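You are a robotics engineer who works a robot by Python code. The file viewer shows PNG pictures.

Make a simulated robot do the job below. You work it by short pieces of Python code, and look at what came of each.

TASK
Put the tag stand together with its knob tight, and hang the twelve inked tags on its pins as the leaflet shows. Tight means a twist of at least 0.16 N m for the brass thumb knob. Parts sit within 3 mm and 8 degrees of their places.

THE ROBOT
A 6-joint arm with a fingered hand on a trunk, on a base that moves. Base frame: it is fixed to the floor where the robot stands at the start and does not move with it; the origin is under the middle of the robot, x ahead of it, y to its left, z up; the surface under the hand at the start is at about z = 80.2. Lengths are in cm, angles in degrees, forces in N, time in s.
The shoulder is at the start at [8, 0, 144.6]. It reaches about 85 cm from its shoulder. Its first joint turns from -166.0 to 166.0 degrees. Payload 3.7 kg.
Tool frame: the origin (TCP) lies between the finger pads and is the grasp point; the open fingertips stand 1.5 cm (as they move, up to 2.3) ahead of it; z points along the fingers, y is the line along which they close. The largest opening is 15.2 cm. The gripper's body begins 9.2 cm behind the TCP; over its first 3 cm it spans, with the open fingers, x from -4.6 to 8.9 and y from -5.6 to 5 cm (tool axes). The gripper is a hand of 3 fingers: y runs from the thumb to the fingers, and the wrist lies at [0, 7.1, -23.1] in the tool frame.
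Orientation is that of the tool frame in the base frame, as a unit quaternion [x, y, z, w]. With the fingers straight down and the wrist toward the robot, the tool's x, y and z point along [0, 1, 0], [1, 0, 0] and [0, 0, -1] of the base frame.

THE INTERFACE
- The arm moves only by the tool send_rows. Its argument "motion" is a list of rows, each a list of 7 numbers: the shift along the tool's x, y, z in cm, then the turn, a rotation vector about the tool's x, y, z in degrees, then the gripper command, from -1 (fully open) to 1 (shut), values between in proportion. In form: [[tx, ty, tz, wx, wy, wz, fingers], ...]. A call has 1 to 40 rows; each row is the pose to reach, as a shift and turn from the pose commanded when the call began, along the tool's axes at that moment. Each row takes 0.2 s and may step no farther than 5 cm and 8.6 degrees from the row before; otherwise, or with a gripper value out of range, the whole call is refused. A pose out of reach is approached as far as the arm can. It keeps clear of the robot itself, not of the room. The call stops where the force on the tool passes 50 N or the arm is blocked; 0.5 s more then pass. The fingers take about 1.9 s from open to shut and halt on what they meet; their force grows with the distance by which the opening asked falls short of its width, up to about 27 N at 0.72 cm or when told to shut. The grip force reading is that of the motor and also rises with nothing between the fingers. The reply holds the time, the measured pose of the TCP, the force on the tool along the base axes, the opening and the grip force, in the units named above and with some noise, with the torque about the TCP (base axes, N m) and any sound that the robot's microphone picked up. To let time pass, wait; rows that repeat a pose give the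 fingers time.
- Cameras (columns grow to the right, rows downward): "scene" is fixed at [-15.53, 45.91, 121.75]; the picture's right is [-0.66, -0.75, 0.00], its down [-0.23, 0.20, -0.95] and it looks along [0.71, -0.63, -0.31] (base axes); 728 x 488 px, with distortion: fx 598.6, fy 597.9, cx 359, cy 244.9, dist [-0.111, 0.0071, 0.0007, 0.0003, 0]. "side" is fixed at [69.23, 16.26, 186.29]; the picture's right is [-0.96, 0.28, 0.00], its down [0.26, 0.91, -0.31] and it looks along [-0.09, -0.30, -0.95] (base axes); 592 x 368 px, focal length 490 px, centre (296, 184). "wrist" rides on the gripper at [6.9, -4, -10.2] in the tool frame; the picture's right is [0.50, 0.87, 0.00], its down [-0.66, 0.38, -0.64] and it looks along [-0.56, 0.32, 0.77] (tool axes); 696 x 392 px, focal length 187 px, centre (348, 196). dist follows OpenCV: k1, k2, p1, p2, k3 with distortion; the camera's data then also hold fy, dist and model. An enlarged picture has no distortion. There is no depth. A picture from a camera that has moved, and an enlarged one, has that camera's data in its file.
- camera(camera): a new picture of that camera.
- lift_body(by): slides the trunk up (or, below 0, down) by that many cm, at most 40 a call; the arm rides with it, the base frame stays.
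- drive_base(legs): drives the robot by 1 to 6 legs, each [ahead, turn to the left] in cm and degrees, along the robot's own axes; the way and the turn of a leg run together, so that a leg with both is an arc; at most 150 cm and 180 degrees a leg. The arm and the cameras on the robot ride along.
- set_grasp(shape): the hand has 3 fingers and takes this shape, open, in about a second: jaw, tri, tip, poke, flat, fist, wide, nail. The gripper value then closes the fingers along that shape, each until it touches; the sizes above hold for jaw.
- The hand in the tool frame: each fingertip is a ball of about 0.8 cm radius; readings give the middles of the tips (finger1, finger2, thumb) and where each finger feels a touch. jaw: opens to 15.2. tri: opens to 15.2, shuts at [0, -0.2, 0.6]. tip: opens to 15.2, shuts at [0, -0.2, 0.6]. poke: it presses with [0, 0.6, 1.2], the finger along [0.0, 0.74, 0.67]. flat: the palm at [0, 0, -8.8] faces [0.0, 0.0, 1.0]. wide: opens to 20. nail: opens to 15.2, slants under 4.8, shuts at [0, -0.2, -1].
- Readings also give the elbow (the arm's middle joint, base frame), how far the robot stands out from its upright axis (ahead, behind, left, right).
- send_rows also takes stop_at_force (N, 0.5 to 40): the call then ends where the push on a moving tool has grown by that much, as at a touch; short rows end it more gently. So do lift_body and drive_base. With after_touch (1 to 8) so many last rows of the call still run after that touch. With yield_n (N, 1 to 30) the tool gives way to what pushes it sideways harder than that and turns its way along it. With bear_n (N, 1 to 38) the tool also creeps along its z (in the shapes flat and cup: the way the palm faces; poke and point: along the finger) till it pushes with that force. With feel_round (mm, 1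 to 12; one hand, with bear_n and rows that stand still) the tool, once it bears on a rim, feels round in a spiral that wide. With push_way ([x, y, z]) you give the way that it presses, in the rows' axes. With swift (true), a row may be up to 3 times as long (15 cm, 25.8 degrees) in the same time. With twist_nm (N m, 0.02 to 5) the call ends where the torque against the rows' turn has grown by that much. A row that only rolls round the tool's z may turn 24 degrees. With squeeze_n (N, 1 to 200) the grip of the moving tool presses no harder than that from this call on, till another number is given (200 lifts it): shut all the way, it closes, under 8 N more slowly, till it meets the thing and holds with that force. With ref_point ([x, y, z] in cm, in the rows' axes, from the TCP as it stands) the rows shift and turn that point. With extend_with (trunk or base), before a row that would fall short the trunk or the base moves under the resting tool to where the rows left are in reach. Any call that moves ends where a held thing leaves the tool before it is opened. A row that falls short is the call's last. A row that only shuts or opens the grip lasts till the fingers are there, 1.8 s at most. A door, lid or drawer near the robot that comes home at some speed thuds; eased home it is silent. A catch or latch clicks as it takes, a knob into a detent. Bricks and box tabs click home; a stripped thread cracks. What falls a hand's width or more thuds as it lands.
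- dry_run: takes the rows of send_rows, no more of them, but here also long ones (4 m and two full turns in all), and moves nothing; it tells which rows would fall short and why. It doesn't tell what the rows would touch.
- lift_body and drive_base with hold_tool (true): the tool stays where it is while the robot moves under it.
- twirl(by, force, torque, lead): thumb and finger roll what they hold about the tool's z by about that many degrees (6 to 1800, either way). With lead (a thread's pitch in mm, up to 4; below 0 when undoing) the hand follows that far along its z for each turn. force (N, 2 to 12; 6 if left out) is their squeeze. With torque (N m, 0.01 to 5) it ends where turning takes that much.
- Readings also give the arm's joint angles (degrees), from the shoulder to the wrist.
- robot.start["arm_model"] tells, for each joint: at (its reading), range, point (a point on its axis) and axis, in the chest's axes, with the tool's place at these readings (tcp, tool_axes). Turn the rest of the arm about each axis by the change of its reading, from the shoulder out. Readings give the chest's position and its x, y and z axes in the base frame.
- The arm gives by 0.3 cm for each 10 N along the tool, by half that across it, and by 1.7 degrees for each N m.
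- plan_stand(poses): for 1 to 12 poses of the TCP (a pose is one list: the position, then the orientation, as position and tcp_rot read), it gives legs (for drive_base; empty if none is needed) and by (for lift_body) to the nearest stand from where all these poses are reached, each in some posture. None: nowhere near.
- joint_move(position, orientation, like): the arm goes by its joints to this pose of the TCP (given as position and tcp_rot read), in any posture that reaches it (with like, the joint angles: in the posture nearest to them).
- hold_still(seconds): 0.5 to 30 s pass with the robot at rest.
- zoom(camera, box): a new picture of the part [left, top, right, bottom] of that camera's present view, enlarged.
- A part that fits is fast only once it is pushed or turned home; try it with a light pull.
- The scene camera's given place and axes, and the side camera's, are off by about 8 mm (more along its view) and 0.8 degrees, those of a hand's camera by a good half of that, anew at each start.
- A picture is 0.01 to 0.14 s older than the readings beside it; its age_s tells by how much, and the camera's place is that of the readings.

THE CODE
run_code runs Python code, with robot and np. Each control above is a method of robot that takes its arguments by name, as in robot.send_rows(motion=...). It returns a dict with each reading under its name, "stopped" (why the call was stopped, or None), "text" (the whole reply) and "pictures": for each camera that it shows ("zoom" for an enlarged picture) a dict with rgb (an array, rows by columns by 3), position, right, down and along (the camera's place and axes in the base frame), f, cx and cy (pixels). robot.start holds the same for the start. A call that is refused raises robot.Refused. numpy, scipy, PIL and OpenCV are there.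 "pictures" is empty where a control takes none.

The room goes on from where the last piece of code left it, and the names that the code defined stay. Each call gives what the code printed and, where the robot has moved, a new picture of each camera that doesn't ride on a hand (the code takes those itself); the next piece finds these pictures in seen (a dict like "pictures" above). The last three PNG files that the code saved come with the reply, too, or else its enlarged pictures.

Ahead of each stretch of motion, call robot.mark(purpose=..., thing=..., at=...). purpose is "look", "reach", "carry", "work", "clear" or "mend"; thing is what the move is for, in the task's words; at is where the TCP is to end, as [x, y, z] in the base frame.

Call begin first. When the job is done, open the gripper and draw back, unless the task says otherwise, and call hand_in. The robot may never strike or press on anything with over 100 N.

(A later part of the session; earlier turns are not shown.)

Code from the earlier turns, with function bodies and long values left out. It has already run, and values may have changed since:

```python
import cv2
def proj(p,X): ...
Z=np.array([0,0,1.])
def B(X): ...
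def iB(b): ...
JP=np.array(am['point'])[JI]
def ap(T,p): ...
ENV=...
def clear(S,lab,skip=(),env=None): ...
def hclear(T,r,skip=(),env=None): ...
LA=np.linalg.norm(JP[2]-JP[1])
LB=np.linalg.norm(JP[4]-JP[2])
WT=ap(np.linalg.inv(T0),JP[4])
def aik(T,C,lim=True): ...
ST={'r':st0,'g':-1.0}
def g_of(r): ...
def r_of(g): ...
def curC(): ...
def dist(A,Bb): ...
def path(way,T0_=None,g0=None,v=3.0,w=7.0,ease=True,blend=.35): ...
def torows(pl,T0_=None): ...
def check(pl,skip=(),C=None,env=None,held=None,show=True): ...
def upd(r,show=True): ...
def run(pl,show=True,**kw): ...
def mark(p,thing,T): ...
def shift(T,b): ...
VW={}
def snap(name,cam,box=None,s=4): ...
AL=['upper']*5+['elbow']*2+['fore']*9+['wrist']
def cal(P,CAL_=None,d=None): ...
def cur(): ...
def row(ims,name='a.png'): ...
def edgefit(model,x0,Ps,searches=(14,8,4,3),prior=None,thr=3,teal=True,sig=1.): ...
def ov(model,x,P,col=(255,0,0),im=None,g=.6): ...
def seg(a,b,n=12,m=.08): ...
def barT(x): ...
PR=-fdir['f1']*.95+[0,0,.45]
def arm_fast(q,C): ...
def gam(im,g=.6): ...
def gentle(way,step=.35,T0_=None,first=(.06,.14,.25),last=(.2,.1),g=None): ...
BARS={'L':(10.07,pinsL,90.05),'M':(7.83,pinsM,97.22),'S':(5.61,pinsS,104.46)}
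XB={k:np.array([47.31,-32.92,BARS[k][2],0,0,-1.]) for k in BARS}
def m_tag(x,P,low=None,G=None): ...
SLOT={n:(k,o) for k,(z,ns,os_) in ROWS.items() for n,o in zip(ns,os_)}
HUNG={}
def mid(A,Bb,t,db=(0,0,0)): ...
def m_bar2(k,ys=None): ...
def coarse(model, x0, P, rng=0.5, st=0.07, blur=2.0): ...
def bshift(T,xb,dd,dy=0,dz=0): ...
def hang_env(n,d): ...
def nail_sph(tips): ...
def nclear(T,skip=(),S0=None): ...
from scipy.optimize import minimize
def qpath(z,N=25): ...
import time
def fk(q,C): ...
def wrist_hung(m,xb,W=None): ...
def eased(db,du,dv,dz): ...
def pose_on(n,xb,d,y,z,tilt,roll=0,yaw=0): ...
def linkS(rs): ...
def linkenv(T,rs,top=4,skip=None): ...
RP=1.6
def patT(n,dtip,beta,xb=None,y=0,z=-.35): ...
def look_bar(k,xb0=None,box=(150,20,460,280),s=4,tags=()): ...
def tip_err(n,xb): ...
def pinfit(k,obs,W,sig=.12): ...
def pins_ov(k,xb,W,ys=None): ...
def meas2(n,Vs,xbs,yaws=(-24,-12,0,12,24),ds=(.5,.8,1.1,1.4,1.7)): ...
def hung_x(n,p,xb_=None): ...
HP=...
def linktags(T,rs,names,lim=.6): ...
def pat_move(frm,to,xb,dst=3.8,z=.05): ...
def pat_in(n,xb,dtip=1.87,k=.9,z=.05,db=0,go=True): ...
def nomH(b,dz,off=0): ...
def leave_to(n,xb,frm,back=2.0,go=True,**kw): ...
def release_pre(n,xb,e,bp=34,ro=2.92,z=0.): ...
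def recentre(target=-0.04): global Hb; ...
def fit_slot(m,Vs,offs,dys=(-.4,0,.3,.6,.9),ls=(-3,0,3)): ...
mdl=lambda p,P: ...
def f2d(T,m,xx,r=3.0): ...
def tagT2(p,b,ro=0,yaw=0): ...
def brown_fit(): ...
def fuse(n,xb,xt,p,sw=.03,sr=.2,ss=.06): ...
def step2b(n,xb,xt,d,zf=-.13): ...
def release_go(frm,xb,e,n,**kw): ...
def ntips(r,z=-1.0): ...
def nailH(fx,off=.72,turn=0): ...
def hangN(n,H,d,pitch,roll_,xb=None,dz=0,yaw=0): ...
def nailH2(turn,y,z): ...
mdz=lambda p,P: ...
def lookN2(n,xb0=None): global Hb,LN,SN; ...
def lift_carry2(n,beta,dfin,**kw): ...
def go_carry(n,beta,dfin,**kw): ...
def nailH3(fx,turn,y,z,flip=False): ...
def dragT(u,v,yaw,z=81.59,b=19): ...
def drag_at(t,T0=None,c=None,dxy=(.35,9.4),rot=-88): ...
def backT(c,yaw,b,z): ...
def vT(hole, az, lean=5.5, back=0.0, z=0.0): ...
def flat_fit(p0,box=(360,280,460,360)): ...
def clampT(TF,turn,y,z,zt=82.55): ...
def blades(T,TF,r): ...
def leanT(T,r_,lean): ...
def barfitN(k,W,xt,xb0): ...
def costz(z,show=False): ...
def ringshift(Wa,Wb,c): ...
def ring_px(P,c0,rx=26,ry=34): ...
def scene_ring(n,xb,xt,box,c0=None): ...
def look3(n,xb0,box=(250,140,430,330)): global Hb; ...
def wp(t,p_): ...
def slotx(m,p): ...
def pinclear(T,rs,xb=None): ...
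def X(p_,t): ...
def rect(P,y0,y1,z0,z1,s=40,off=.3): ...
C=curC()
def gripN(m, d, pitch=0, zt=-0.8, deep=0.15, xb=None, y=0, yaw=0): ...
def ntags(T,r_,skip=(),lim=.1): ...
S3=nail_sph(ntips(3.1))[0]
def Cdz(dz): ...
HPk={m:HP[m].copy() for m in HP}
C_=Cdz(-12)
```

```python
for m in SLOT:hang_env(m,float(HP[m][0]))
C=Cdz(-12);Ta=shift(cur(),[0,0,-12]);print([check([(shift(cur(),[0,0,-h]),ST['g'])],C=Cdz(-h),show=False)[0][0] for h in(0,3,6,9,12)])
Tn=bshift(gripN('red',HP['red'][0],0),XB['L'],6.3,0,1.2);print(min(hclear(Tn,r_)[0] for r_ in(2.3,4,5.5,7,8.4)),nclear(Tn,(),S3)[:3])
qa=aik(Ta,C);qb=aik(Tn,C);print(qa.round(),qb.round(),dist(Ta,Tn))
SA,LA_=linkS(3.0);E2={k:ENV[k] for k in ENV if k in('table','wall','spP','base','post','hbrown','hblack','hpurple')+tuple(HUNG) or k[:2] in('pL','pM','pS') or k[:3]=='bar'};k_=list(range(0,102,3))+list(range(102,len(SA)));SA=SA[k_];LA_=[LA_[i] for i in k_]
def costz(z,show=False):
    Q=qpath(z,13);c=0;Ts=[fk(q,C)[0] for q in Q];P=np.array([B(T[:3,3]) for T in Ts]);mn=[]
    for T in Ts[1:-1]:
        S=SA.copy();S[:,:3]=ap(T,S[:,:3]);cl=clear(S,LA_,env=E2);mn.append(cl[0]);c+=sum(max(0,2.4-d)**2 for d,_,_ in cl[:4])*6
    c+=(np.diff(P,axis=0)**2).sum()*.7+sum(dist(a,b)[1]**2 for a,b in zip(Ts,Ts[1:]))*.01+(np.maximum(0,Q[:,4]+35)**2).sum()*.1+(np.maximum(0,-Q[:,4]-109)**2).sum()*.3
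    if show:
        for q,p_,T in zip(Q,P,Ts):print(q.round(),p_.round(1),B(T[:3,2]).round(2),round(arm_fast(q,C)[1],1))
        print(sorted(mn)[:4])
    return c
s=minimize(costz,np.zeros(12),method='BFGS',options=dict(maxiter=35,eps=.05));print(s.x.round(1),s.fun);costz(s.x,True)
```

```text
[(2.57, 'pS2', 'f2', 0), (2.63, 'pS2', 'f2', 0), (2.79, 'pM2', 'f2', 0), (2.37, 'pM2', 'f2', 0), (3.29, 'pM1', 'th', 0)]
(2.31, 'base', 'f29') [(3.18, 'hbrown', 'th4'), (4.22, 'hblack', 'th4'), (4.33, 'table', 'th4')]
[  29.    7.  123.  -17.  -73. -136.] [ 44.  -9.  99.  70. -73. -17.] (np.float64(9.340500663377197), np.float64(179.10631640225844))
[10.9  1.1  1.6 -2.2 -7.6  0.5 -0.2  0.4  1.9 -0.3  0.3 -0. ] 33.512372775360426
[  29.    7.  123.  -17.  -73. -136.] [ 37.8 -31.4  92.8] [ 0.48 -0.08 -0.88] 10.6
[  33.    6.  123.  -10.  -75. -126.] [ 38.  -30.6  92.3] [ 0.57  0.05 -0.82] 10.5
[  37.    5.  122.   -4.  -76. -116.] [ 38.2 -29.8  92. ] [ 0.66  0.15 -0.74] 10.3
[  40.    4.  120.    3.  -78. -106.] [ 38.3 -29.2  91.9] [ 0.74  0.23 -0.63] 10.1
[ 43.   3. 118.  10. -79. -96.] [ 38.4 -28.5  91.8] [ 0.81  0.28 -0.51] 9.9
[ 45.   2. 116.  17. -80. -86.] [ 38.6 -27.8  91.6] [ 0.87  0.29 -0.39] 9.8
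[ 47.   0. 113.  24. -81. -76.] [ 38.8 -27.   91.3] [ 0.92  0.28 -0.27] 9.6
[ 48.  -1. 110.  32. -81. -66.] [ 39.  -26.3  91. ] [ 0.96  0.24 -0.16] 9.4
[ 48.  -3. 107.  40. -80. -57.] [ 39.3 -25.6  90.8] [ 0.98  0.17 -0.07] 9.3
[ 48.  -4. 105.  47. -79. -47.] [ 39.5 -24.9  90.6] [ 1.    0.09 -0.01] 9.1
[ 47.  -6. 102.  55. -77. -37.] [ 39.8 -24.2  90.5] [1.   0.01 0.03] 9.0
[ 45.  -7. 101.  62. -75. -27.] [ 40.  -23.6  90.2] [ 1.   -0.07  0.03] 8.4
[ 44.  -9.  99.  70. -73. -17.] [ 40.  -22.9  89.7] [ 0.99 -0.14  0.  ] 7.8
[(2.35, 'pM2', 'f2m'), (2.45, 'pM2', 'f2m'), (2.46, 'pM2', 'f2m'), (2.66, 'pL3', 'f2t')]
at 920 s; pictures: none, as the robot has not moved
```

```python
Tgr=gripN('red',HP['red'][0],0);mark('reach','red tag',Tgr)
r=upd(robot.lift_body(by=-12));C=curC()
if not r['stopped'] and dist(cur(),Ta)[0]<.8:
    Q=qpath(s.x,13);p2=path([(fk(q,C)[0],g_of(2.9+.12*i)) for i,q in enumerate(Q[1:-1])]+[(Tn,g_of(4.4))],v=2.6,w=8);o,bad=check(p2)
    h=len(p2)//2;d=robot.dry_run(motion=torows(p2[:h]));print(d['text'][:60])
    if not bad and o[0][0]>1.5 and d['text'].startswith('every'):
        r=run(p2[:h]);r=run(p2[h:])
        if not r['stopped']:
            r=upd(robot.set_grasp(shape='nail'));ST['g']=-1.
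            Tb_=bshift(Tgr,XB['L'],2.3)
            pl=path([(mid(Tn,Tb_,.25),g_of(4.6)),(mid(Tn,Tb_,.65),g_of(3.1)),(Tb_,g_of(3.1))],v=2.0,w=5);pl+=[pl[-1]]*2
            o,bad=check(pl[:5]);print([nclear(T,(),nail_sph(ntips(r_of(g)))[0])[0] for T,g in pl[4:]])
            if not bad and o[0][0]>.8:r=run(pl,squeeze_n=3);print(r['fingertips'])
W=snap('w_last','wrist',[250,60,450,290],5);Cc=snap('Cs','scene',[320,230,440,330],6);row([gam(W['rgb'],.8),gam(Cc['rgb'],.8)])
```

```text
t 921.6 B [ 37.88 -31.65  93.  ] F [-0.33  0.3  -0.2 ] open 4.17 gf 0.2 q [29.2, 7.0, 0.0, 123.1, -16.8, -72.8, -136.7] zc 130.79 ['stops so far: 1']
rows 25 unreach [] clear [(1.92, 'pL3', 'f2', 20), (2.22, 'pM2', 'f2', 8), (2.77, 'purple', 'f2', 10), (2.86, 'orange', 'f2', 19), (2.92, 'pL2', 'th', 5)]
  qmin [  30.   -8.   99.  -15.  -81. -134.] qmax [ 48.   7. 123.  70. -73. -17.] maxstep [2. 1. 1. 4. 1. 5.]
every row is in reach
fingertips at the last pose, as now be
t 924.4 B [ 38.66 -26.95  91.46] F [0.64 0.45 0.1 ] open 5.37 gf 0.1 q [47.1, 0.4, 0.0, 112.8, 24.4, -80.7, -77.0] zc 130.79 ["joints allow a turn about the tool's z of: [80.0, -70.0]", 'stops so far: 1']
t 927.2 B [ 39.95 -22.82  89.65] F [ 0.14  0.89 -0.4 ] open 7.12 gf 0.0 q [43.6, -8.7, 0.0, 99.9, 69.5, -73.5, -16.7] zc 130.79 ["joints allow a turn about the tool's z of: [120.0, -200.0]", 'stops so far: 1']
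t 928.1 B [ 39.94 -22.8   89.65] F [ 1.61 -0.54 -0.1 ] open 14.2 gf 0.0 q [43.6, -8.6, 0.0, 99.8, 69.4, -73.6, -16.8] zc 130.79 ['stops so far: 1']
rows 5 unreach [] clear [(2.44, 'pM3', 'f1', 3), (2.46, 'base', 'f2', 0), (2.69, 'orange', 'f2', 4), (2.7, 'hbrown', 'th', 0), (2.7, 'pL3', 'f2', 4)]
  qmin [ 43.  -9.  98.  70. -73. -17.] qmax [ 44.  -7.  99.  70. -72. -17.] maxstep [0. 0. 0. 0. 0. 0.]
[(1.68, 'hbrown', 'th4'), (1.93, 'hbrown', 'th4'), (2.1, 'hbrown', 'th4'), (2.22, 'hbrown', 'th4'), (1.6, 'pL4', 'f19'), (1.09, 'pL4', 'f19'), (1.09, 'pL4', 'f19'), (1.09, 'pL4', 'f19')]
t 931.1 B [ 44.21 -23.4   88.55] F [-1.14 -0.   -0.1 ] open 4.67 gf 0.0 q [38.6, -2.4, 0.0, 90.5, 70.7, -67.8, -18.2] zc 130.79 ['mean force: [0.06, 0.24, -0.01]', "joints allow a turn about the tool's z of: [120.0, -200.0]", 'stops so far: 1']
[[2.6, 1.47, -0.94], [-2.61, 1.41, -0.92], [0.02, -3.26, -0.95]]
at 931 s; pictures: scene, side, a.png
```

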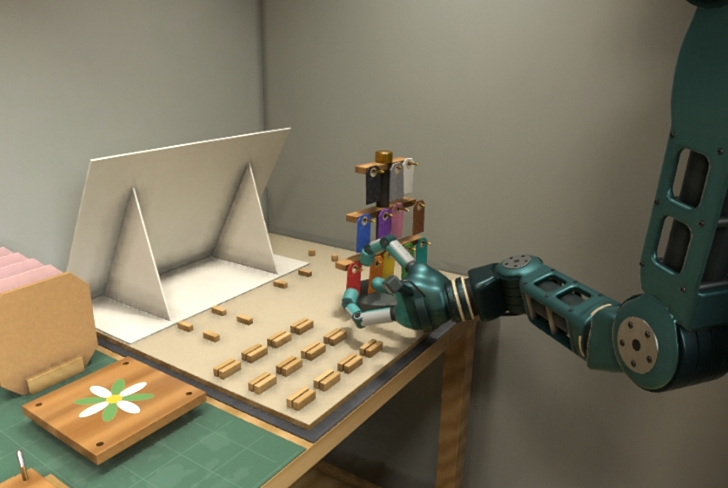

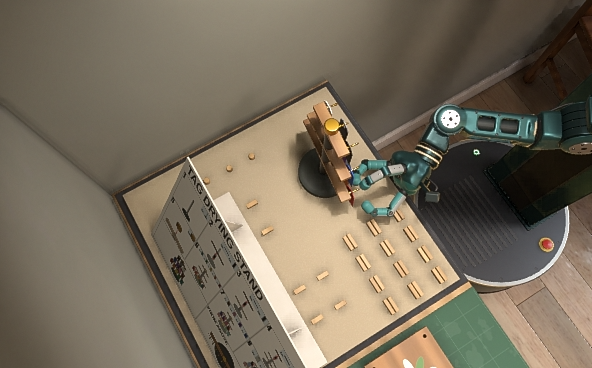

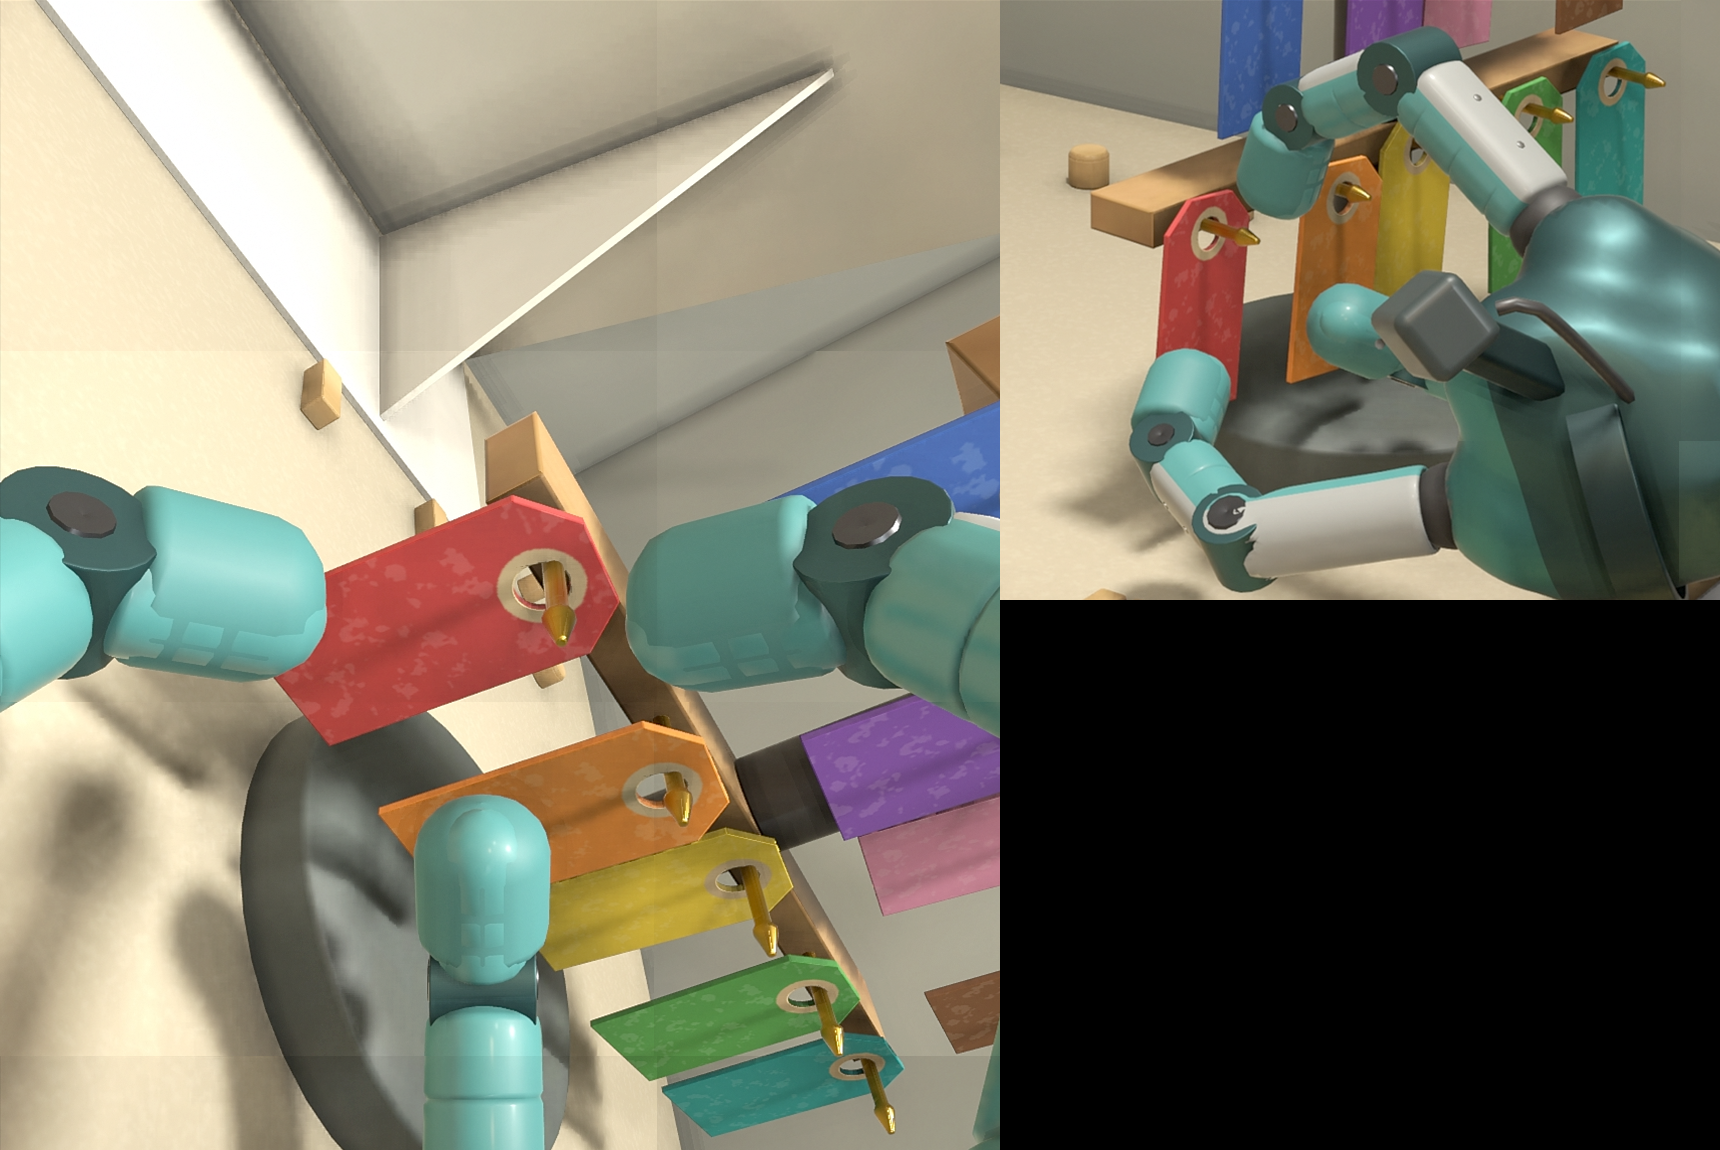

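```python
SHAPE='nail'
def handS(r):
    tp=np.array(r['fingertips'])
    if SHAPE=='nail':
        S=nail_sph(tp)[0];S[:30,3]=1.08;S=np.vstack([S]+[(S[i]+S[i+1])/2 for i in range(29) if i%10<9])
    else:S=linkS([np.hypot(*t[:2]) for t in tp])[0];S[:,3]+=.1
    S[:,:3]=ap(cur(),S[:,:3]);return S
def visible(X,P,offs,own=None):
    c=cal(P)['position'];D=X-c;Ln=np.linalg.norm(D,axis=1);Dn=D/Ln[:,None];ok=np.ones(len(X),bool)
    S=P['hs'];t=Dn@(S[:,:3]-c).T;d2=((S[:,:3]-c)**2).sum(1)[None]-t**2;far=np.linalg.norm(S[:,:3]-c,axis=1)>S[:,3]+1.2
    ok&=~(((d2<S[:,3]**2)&(t>0)&(t<Ln[:,None]))[:,far]).any(1)
    for m in SLOT:
        if m==own:continue
        Ti=np.linalg.inv(barT(hung_x(m,HP[m],offs[SLOT[m][0]])));a=ap(Ti,c);b=ap(Ti,X);s_=a[0]/(a[0]-b[:,0]+1e-9);q=a+(b-a)*s_[:,None]
        ok&=~((s_>0)&(s_<1)&(np.abs(q[:,1])<1.72)&(q[:,2]>-4.9)&(q[:,2]<1.1)&(np.abs(q[:,1])+q[:,2]<1.95))
    uv=proj(cal(P),X);H,W_=P['rgb'].shape[:2]
    return ok&(uv[:,0]>3)&(uv[:,1]>3)&(uv[:,0]<W_-3)&(uv[:,1]<H-3)&(D@cal(P)['along']>2)
def m_bar3(k):
    m0=m_bar2(k)
    def m(x,P):
        T=barT(x);c=P['bc'];out=m0(x,P)
        for y in BARS[k][1]:
            a=np.array([-1.095-2.02,y,-.5]);b=np.array([-1.095-2.5,y,-.5]);v=(c-a)/np.linalg.norm(c-a);nn=np.cross([-1.,0,0],v);sn=np.linalg.norm(nn);nn/=sn;e1=np.cross(nn,[-1.,0,0]);cs=np.clip(-.39*(-v[0])/sn,-.9,.9)
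            for s_ in(-1,1):
                o=e1*cs+s_*nn*np.sqrt(1-cs*cs);out.append(ap(T,seg(a+PR[0]*o,b+PR[1]*o,12,0.)))
        return out
    return m
PR=(.262,.075)
def sub(model,x,P,offs,own=None):
    keep=[visible(c,P,offs,own) for c in model(x,P)];keep=[k_ if k_.sum()>=3 else k_&False for k_ in keep];return keep
def masked(model,key):return lambda x,P:[c[k_] for c,k_ in zip(model(x,P),P[key]) if k_.any()]
def barfit3(k,P,x0,offs,rng=.3,prior=(.25,.25,.25,.15,.15,.7)):
    P['bc']=ap(np.linalg.inv(barT(x0)),cal(P)['position']);P['bok']=None;m=m_bar3(k);P['kb']=sub(m,x0,P,offs);mm=masked(m,'kb')
    x1=coarse(mm,x0,P,rng,rng/8)[0] if P['cam']=='wrist' else x0
    x,info=edgefit(mm,x1,[P],searches=(7,4,3),prior=list(prior),teal=False);return x,info,mm
def tagfit3(m,Vs,wide=False):
    k,o=SLOT[m];md0=lambda p,P:m_tag(hung_x(m,p,P['offs'][k]),P);res_=[];p0=HP[m].copy()
    starts=[p0]+([np.array([d_,0,-.28,0,0,yw]) for d_ in np.unique(np.clip(p0[0]+np.array([-.5,-.25,0,.25]),.2,1.75)) for yw in(-30,-20,-10,0,10,20,30)] if wide else [p0+[dd,0,0,0,0,0] for dd in(-.15,.15)])
    for p_ in starts:
        for P in Vs:P['tc']=ap(np.linalg.inv(barT(hung_x(m,p_,P['offs'][k]))),cal(P)['position']);P['kt']=sub(md0,p_,P,P['offs'],m)
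        Vv_=[P for P in Vs if any(k_.any() for k_ in P['kt'])]
        if not Vv_:continue
        p,info=edgefit(masked(md0,'kt'),p_,Vv_,searches=(7,4,3),prior=[.4,.12,.05,5,1.5,9],teal=False);res_.append((info[0]/max(info[1],1)*min(1,info[1]/60)-.25*info[2]+.0005*info[0],p,info))
    if not res_:print(m,'hidden');return
    _,p,info=max(res_,key=lambda a:a[0]);HP[m]=p;hang_env(m,float(p[0]));print('  %-6s d %.2f y %.2f z %.2f roll %.1f tilt %.1f yaw %.1f'%(m,*p),info)
    for P in Vs:
        P['tc']=ap(np.linalg.inv(barT(hung_x(m,p,P['offs'][k]))),cal(P)['position']);P['kt']=sub(md0,p,P,P['offs'],m)
        if any(k_.any() for k_ in P['kt']):P['im']=ov(masked(md0,'kt'),p,P,im=P['im'],col=(255,255,0))
SBOX={'L':[325,215,440,320],'M':[335,170,445,275],'S':[340,130,440,230]};WOFF=np.zeros(6)
def lookrow(k,names,wide=(),box=(250,60,450,290),show=True):
    global WOFF
    W=snap('w_last','wrist',list(box),5);Cc=snap('Cs','scene',SBOX[k],6);hs=handS(ST['r'])
    for P,o in((W,WOFF),(Cc,np.r_[0,0,-.04,0,0,0])):
        P['hs']=hs;P['offs']={kk:XB[kk]+o for kk in XB};x,info,mm=barfit3(k,P,P['offs'][k],P['offs']);print(P['cam'],'bar',x-XB[k],info)
        dx=x-XB[k];P['offs']={kk:XB[kk]+dx*([1,1,1,0,0,0] if kk!=k else 1) for kk in XB};P['im']=ov(mm,x,P,g=.8,col=(0,0,255))
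    WOFF=(W['offs'][k]-XB[k])*[1,1,1,0,0,0]
    for m in names:tagfit3(m,[W,Cc],m in wide)
    if show:row([W['im'],Cc['im']])
    return W['offs'][k]
t0=time.time();xb=lookrow('L',['red','orange','yellow','green','teal']);print(time.time()-t0)
```

```text
wrist bar [ 0.24 -0.3  -0.05 -0.1  -0.07 -0.29] (256, 277, 0.53)
scene bar [ 0.73 -1.23 -0.54 -0.27 -0.08 -0.44] (212, 231, 0.54)
  red    d 0.62 y -0.17 z -0.29 roll 5.2 tilt -0.4 yaw 1.0 (161, 163, 0.51)
  orange d 1.40 y -0.23 z -0.29 roll 5.0 tilt -0.5 yaw 0.3 (149, 153, 0.54)
  yellow d 0.45 y -0.15 z -0.28 roll 4.9 tilt -0.5 yaw 1.8 (110, 111, 0.56)
  green  d 1.07 y 0.14 z -0.25 roll -1.3 tilt 0.7 yaw 0.5 (153, 153, 0.55)
  teal   d 0.82 y 0.19 z -0.26 roll -2.0 tilt 0.6 yaw 0.5 (193, 195, 0.47)
33.871973276138306
at 931 s; pictures: a.png
```

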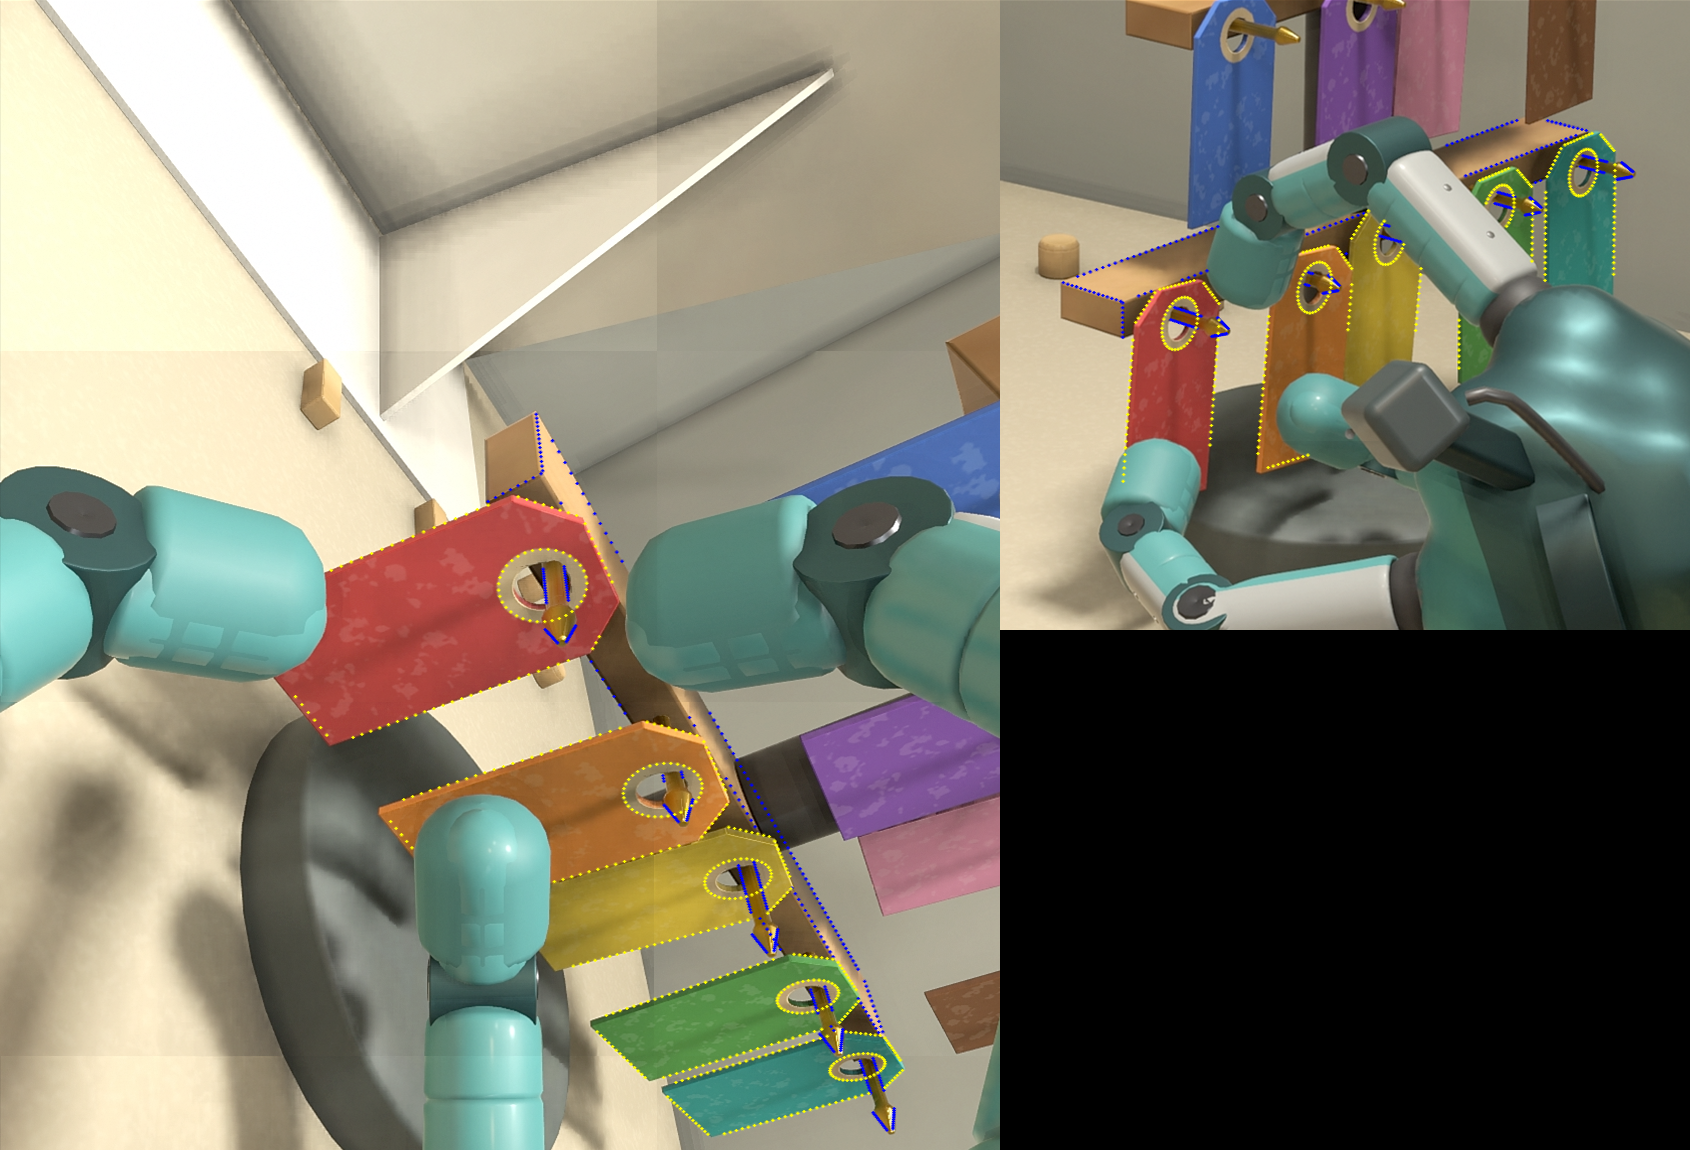

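```python
HD=[2.02,.262,2.5,.075]
def m_bar3(k):
    m0=m_bar2(k)
    def m(x,P):
        T=barT(x);c=P['bc'];out=m0(x,P)
        for y in BARS[k][1]:
            a=np.array([-1.095-HD[0],y,-.5]);b=np.array([-1.095-HD[2],y,-.5]);v=(c-a)/np.linalg.norm(c-a);nn=np.cross([-1.,0,0],v);sn=np.linalg.norm(nn);nn/=sn;e1=np.cross(nn,[-1.,0,0]);e1*=np.sign(e1@v)
            cs=np.clip(-(HD[1]-HD[3])/(HD[2]-HD[0])*(-v[0])/sn,-.9,.9)
            for s_ in(-1,1):
                o=e1*cs+s_*nn*np.sqrt(1-cs*cs);out.append(ap(T,seg(a+HD[1]*o,b+HD[3]*o,12,0.)))
        return out
    return m
W=VW['w_last'];Cc=VW['Cs'];print(BARS)
vs=iB(XB['L'][:3])-cal(Cc)['position'];vs/=np.linalg.norm(vs);SA1=np.cross(vs,Z);SA1/=np.linalg.norm(SA1);SB1=np.cross(SA1,vs)
def sceneoff(p):return np.r_[B(SA1*p[0]+SB1*p[1]),0,0,p[2]]
mb=m_bar3('L');Cc['offs']={kk:XB[kk]+np.r_[0,0,-.05,0,0,0] for kk in XB};Cc['kb']=sub(mb,Cc['offs']['L'],Cc,Cc['offs'])
def mh(p,P):
    HD[1],HD[3]=p[3],p[4];return masked(mb,'kb')(XB['L']+sceneoff(p),P)
p,info=edgefit(mh,np.r_[0,-.05,0,.24,.06],[Cc],searches=(6,4,3),prior=[.3,.3,1,.1,.1],teal=False);print(p,info)
W['kb']=sub(mb,W['offs']['L'],W,W['offs'])
def mh(p,P):
    HD[1],HD[3]=p[6],p[7];return masked(mb,'kb')(XB['L']+p[:6],P)
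pw_,info=edgefit(mh,np.r_[.1,-.1,-.05,0,0,0,.24,.06],[W],searches=(10,6,4,3),prior=[.3,.3,.3,.15,.15,.7,.1,.1],teal=False);print(pw_,info)
i1=ov(mh,pw_,W,g=.8,col=(0,0,255));row([cv2.resize(i1[400:1150,470:930],None,fx=2,fy=2)])
for m in('red','orange','green'):
    x0=hung_x(m,HP[m],W['offs']['L']);W['tc']=ap(np.linalg.inv(barT(x0)),cal(W)['position']);md0=lambda x,P:m_tag(x,P);W['kt']=sub(md0,x0,W,W['offs'],m)
    x,info=edgefit(masked(md0,'kt'),x0,[W],searches=(5,3,3),prior=[2,2,2,5,1,5],teal=False);print(m,x-x0,info)
```

```text
{'L': (10.07, [-8.84, -4.42, 0, 4.42, 8.84], 90.05), 'M': (7.83, [-6.63, -2.21, 2.21, 6.63], 97.22), 'S': (5.61, [-4.42, 0, 4.42], 104.46)}
[ 0.02 -0.08  0.15  0.2   0.06] (213, 225, 0.58)
[ 0.13 -0.22 -0.03 -0.08 -0.19 -0.21  0.22  0.07] (279, 293, 0.5)
red [-0.17  0.14  0.04  0.14  0.13  1.22] (91, 92, 0.47)
orange [-0.16  0.22  0.04  0.01  0.02  0.96] (89, 92, 0.34)
green [-0.06  0.14  0.01 -1.09 -0.58  0.12] (112, 112, 0.44)
at 931 s; pictures: a.png
```

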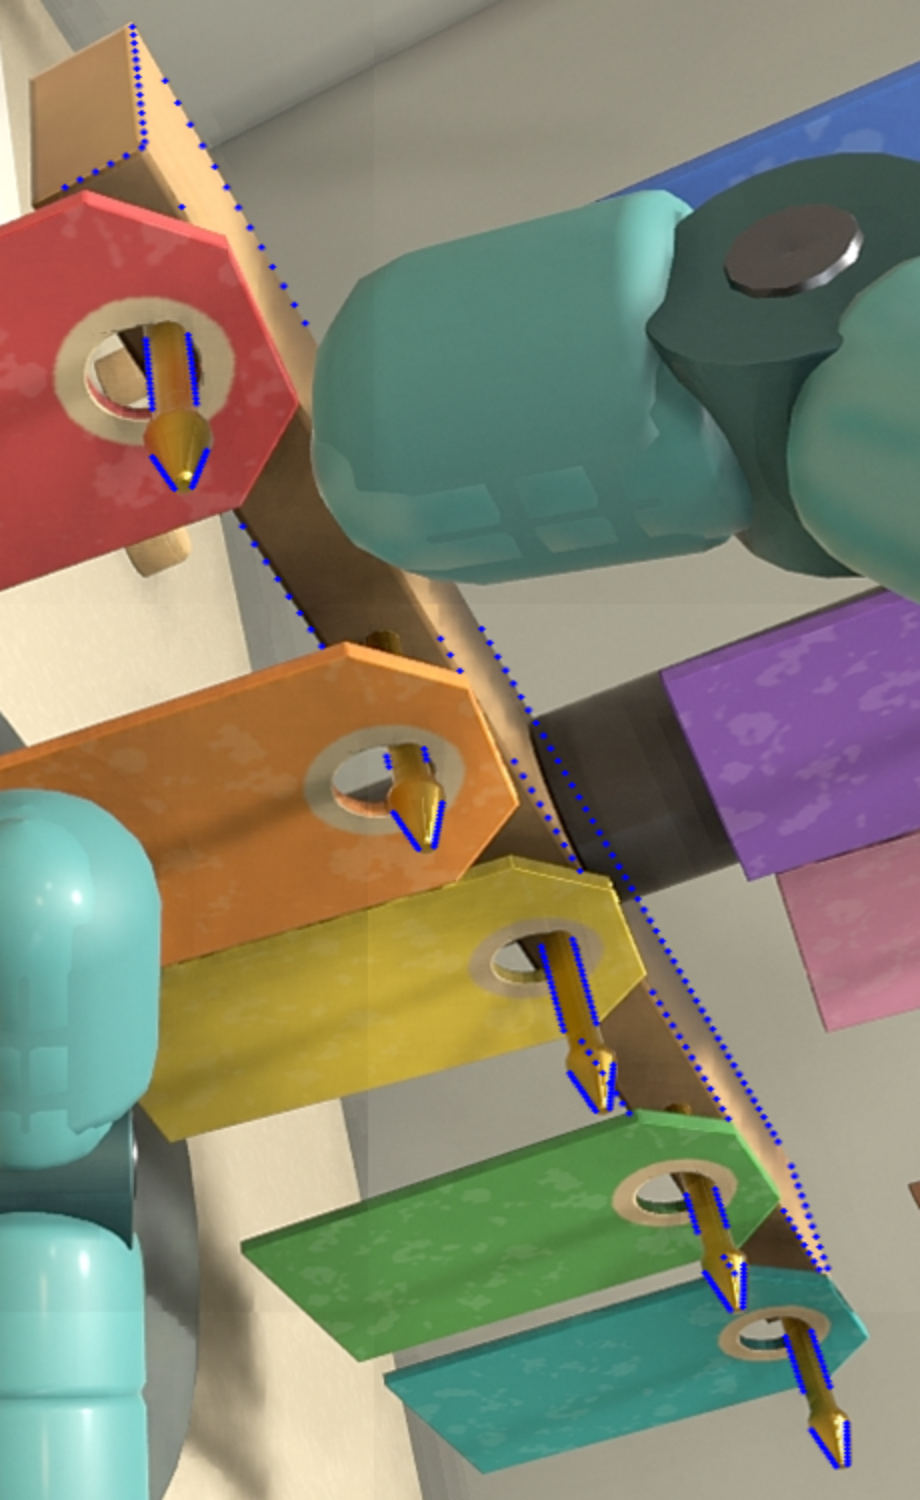

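```python
HD[:]=[2.02,.215,2.5,.068]
def barfit3(k,P,x0,offs,rng=.3,prior=(.12,.12,.12,.15,.15,.7)):
    P['bc']=ap(np.linalg.inv(barT(x0)),cal(P)['position']);P['bok']=None;m=m_bar3(k);P['kb']=sub(m,x0,P,offs);mm=masked(m,'kb')
    if P['cam']=='scene':
        p,info=edgefit(lambda p,P:mm(x0+sceneoff(p),P),np.zeros(3),[P],searches=(7,4,3),prior=[.3,.3,1.5],teal=False);return x0+sceneoff(p),info,mm
    x1=coarse(mm,x0,P,rng,rng/8)[0]
    x,info=edgefit(mm,x1,[P],searches=(7,4,3),prior=list(prior),teal=False);return x,info,mm
WOFF=np.r_[.08,-.15,-.03,0,0,0]
xb=lookrow('L',['red','orange','yellow','green','teal'])
```

```text
wrist bar [ 0.12 -0.22 -0.03 -0.08 -0.19 -0.25] (286, 302, 0.52)
scene bar [-0.01  0.01 -0.07  0.    0.    0.09] (232, 246, 0.61)
  red    d 0.63 y -0.15 z -0.28 roll 5.7 tilt 0.4 yaw 2.1 (156, 163, 0.47)
  orange d 1.37 y -0.20 z -0.29 roll 5.5 tilt -0.1 yaw 0.8 (165, 166, 0.42)
  yellow d 0.37 y -0.16 z -0.29 roll 4.7 tilt -0.6 yaw 2.2 (114, 114, 0.4)
  green  d 0.97 y 0.10 z -0.27 roll -1.8 tilt 0.5 yaw 0.4 (162, 165, 0.46)
  teal   d 0.68 y 0.08 z -0.29 roll -2.2 tilt 0.5 yaw 0.4 (188, 190, 0.37)
at 931 s; pictures: a.png
```

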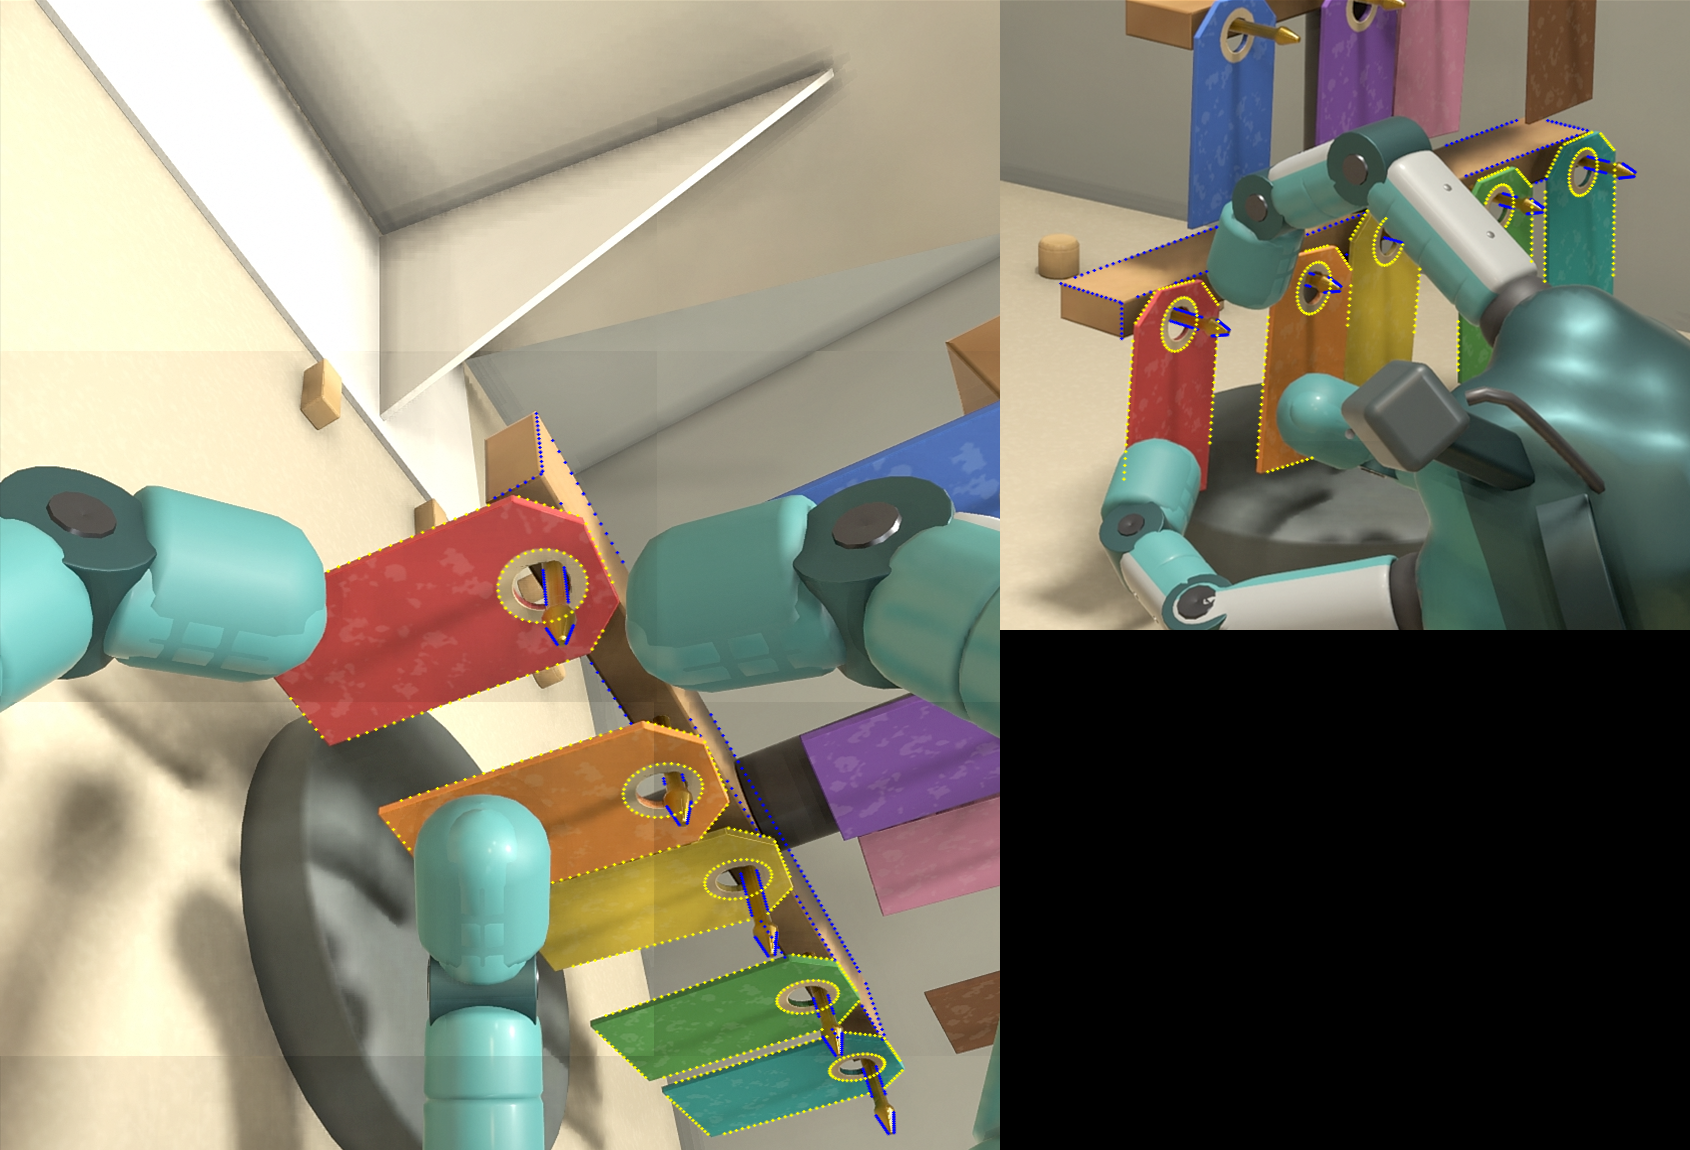

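```python
def tag_in_hand(m,xb):
    H=np.linalg.inv(cur())@barT(hung_x(m,HP[m],xb));tp=np.array(ST['r']['fingertips']);print('hole in hand',H[:3,3].round(2),'tips in tag',[ap(np.linalg.inv(H),t).round(2) for t in tp]);return H
def go_in(m,xb,deep=.2,pitch=0,zt=-.8,yaw=0,dy=0):
    p=HP[m];y=p[1]+np.radians(p[3])*2.1+dy;T=gripN(m,p[0],pitch,zt,deep,xb,y,yaw);Ta=bshift(T,xb,1.5)
    pl=gentle([Ta,T],step=.3,first=(.15,.3),last=(.2,.1,.0001));mark('reach',m+' tag',T);return run(pl,stop_at_force=2.8)
r=go_in('red',xb);print(r.get('touch'),r['fingertips'])
xb=lookrow('L',['red','orange'],wide=('orange',));H=tag_in_hand('red',xb)
```

```text
t 933.6 B [ 46.39 -23.95  88.57] F [ 0.7  -0.09  0.1 ] open 4.69 gf 0.0 q [36.7, 1.2, 0.0, 86.7, 70.6, -65.9, -17.6] zc 130.79 ["joints allow a turn about the tool's z of: [110.0, -200.0]", 'stops so far: 1']
None [[2.71, 1.62, -1.0], [-2.69, 1.6, -0.93], [0.04, -3.12, -1.05]]
wrist bar [-0.14 -0.1  -0.01 -0.04 -0.19 -0.11] (245, 263, 0.48)
scene bar [-0.01  0.01 -0.08  0.    0.    0.01] (240, 256, 0.58)
  red    d 0.64 y -0.13 z -0.28 roll 5.2 tilt 0.0 yaw 2.0 (166, 169, 0.54)
  orange d 1.14 y 0.02 z -0.30 roll 1.0 tilt -0.2 yaw -1.3 (56, 60, 0.62)
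hole in hand [ 0.57  0.52 -0.32] tips in tag [array([-0.67,  0.35,  2.38]), array([-0.71, -2.74, -2.05]), array([-0.64,  2.7 , -2.53])]
at 934 s; pictures: scene, side, a.png
```

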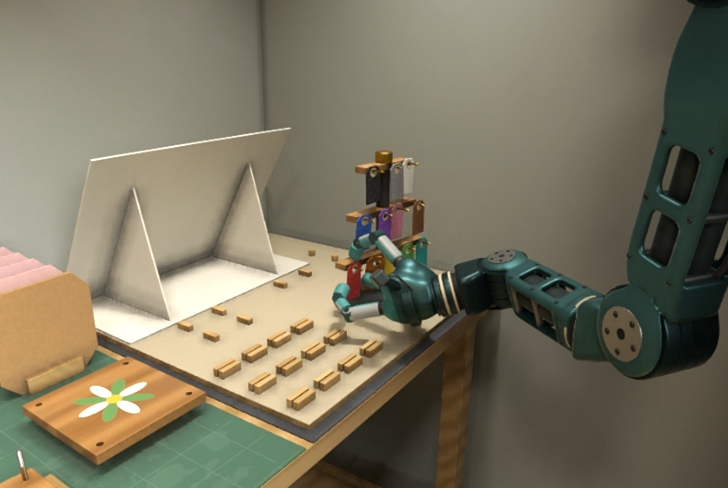

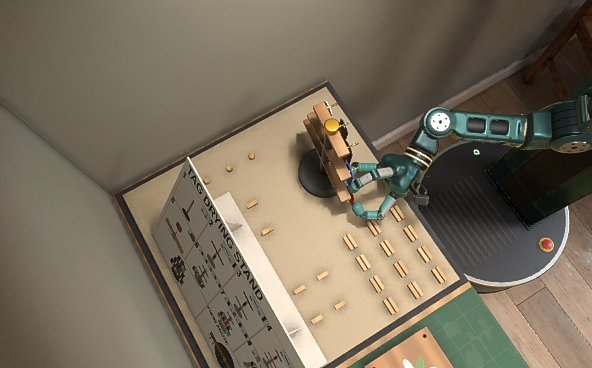

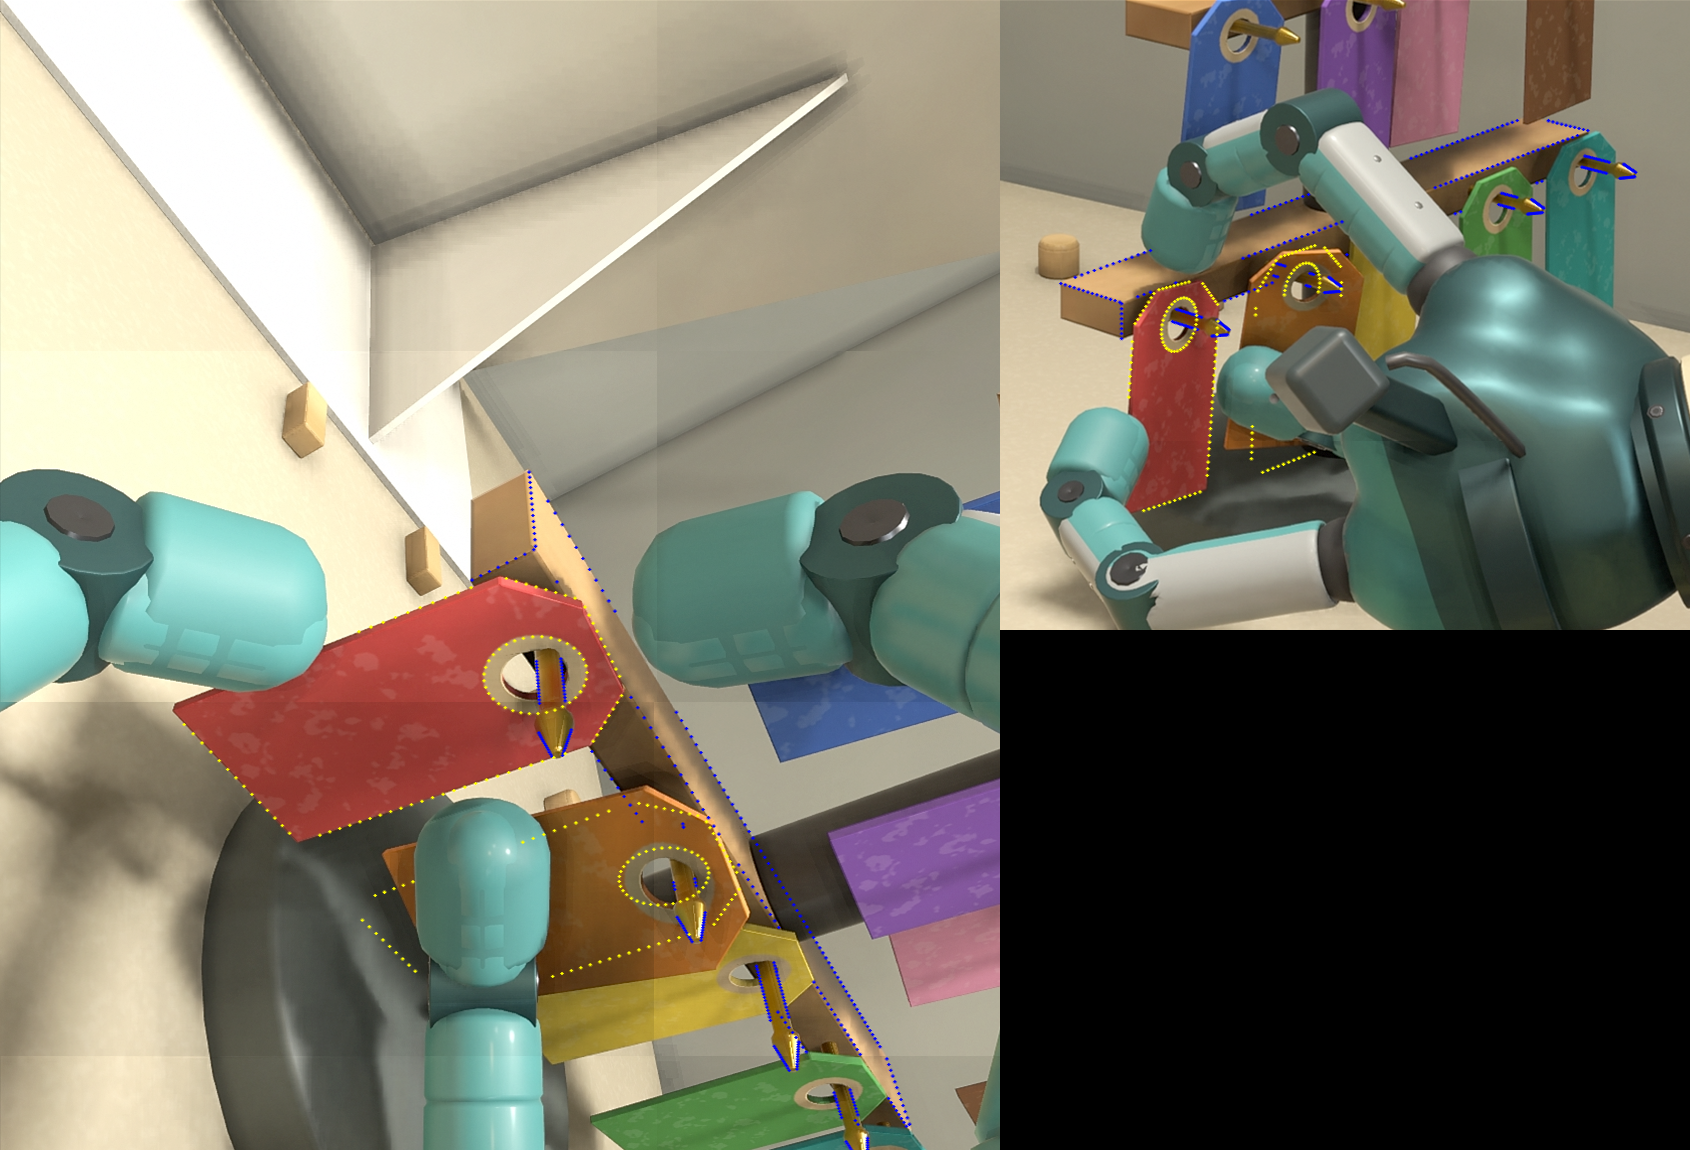

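```python
HP['orange']=np.array([1.3,0,-.28,0,0,-20.])
def close_N(m,xb):
    mark('work',m+' tag',bshift(cur(),xb,1.0-HP[m][0]));r=run([(cur(),g_of(2.25))]*3,squeeze_n=3);print(r.get('touch'),r['fingertips']);return r
r=close_N('red',xb)
xb=lookrow('L',['red']);H=tag_in_hand('red',xb)
```

```text
t 935.1 B [ 46.38 -23.93  88.59] F [ 0.4  -0.42 -1.  ] open 3.25 gf 2.7 q [36.7, 1.2, 0.0, 86.7, 70.6, -65.9, -17.6] zc 130.79 ['mean force: [-0.03, -0.16, -0.02]', 'touch: [[1.79, 0.51, -0.18], [-1.72, 0.66, -0.24], [-0.28, -2.21, -0.25]]', "joints allow a turn about the tool's z of: [110.0, -200.0]", 'stops so far: 1']
[[1.79, 0.51, -0.18], [-1.72, 0.66, -0.24], [-0.28, -2.21, -0.25]] [[1.98, 1.2, -0.96], [-2.03, 1.19, -0.96], [0.05, -2.62, -0.98]]
wrist bar [-0.17 -0.01 -0.    0.01 -0.09  0.01] (209, 227, 0.47)
scene bar [ 0.01  0.02 -0.08  0.    0.   -0.11] (219, 227, 0.47)
  red    d 0.19 y -0.23 z -0.37 roll 3.0 tilt 3.3 yaw 1.5 (69, 80, 0.5)
hole in hand [0.49 0.5  0.08] tips in tag [array([-1.13,  0.24,  1.57]), array([-0.99, -1.92, -1.8 ]), array([-0.88,  2.4 , -2.11])]
at 935 s; pictures: scene, side, a.png
```

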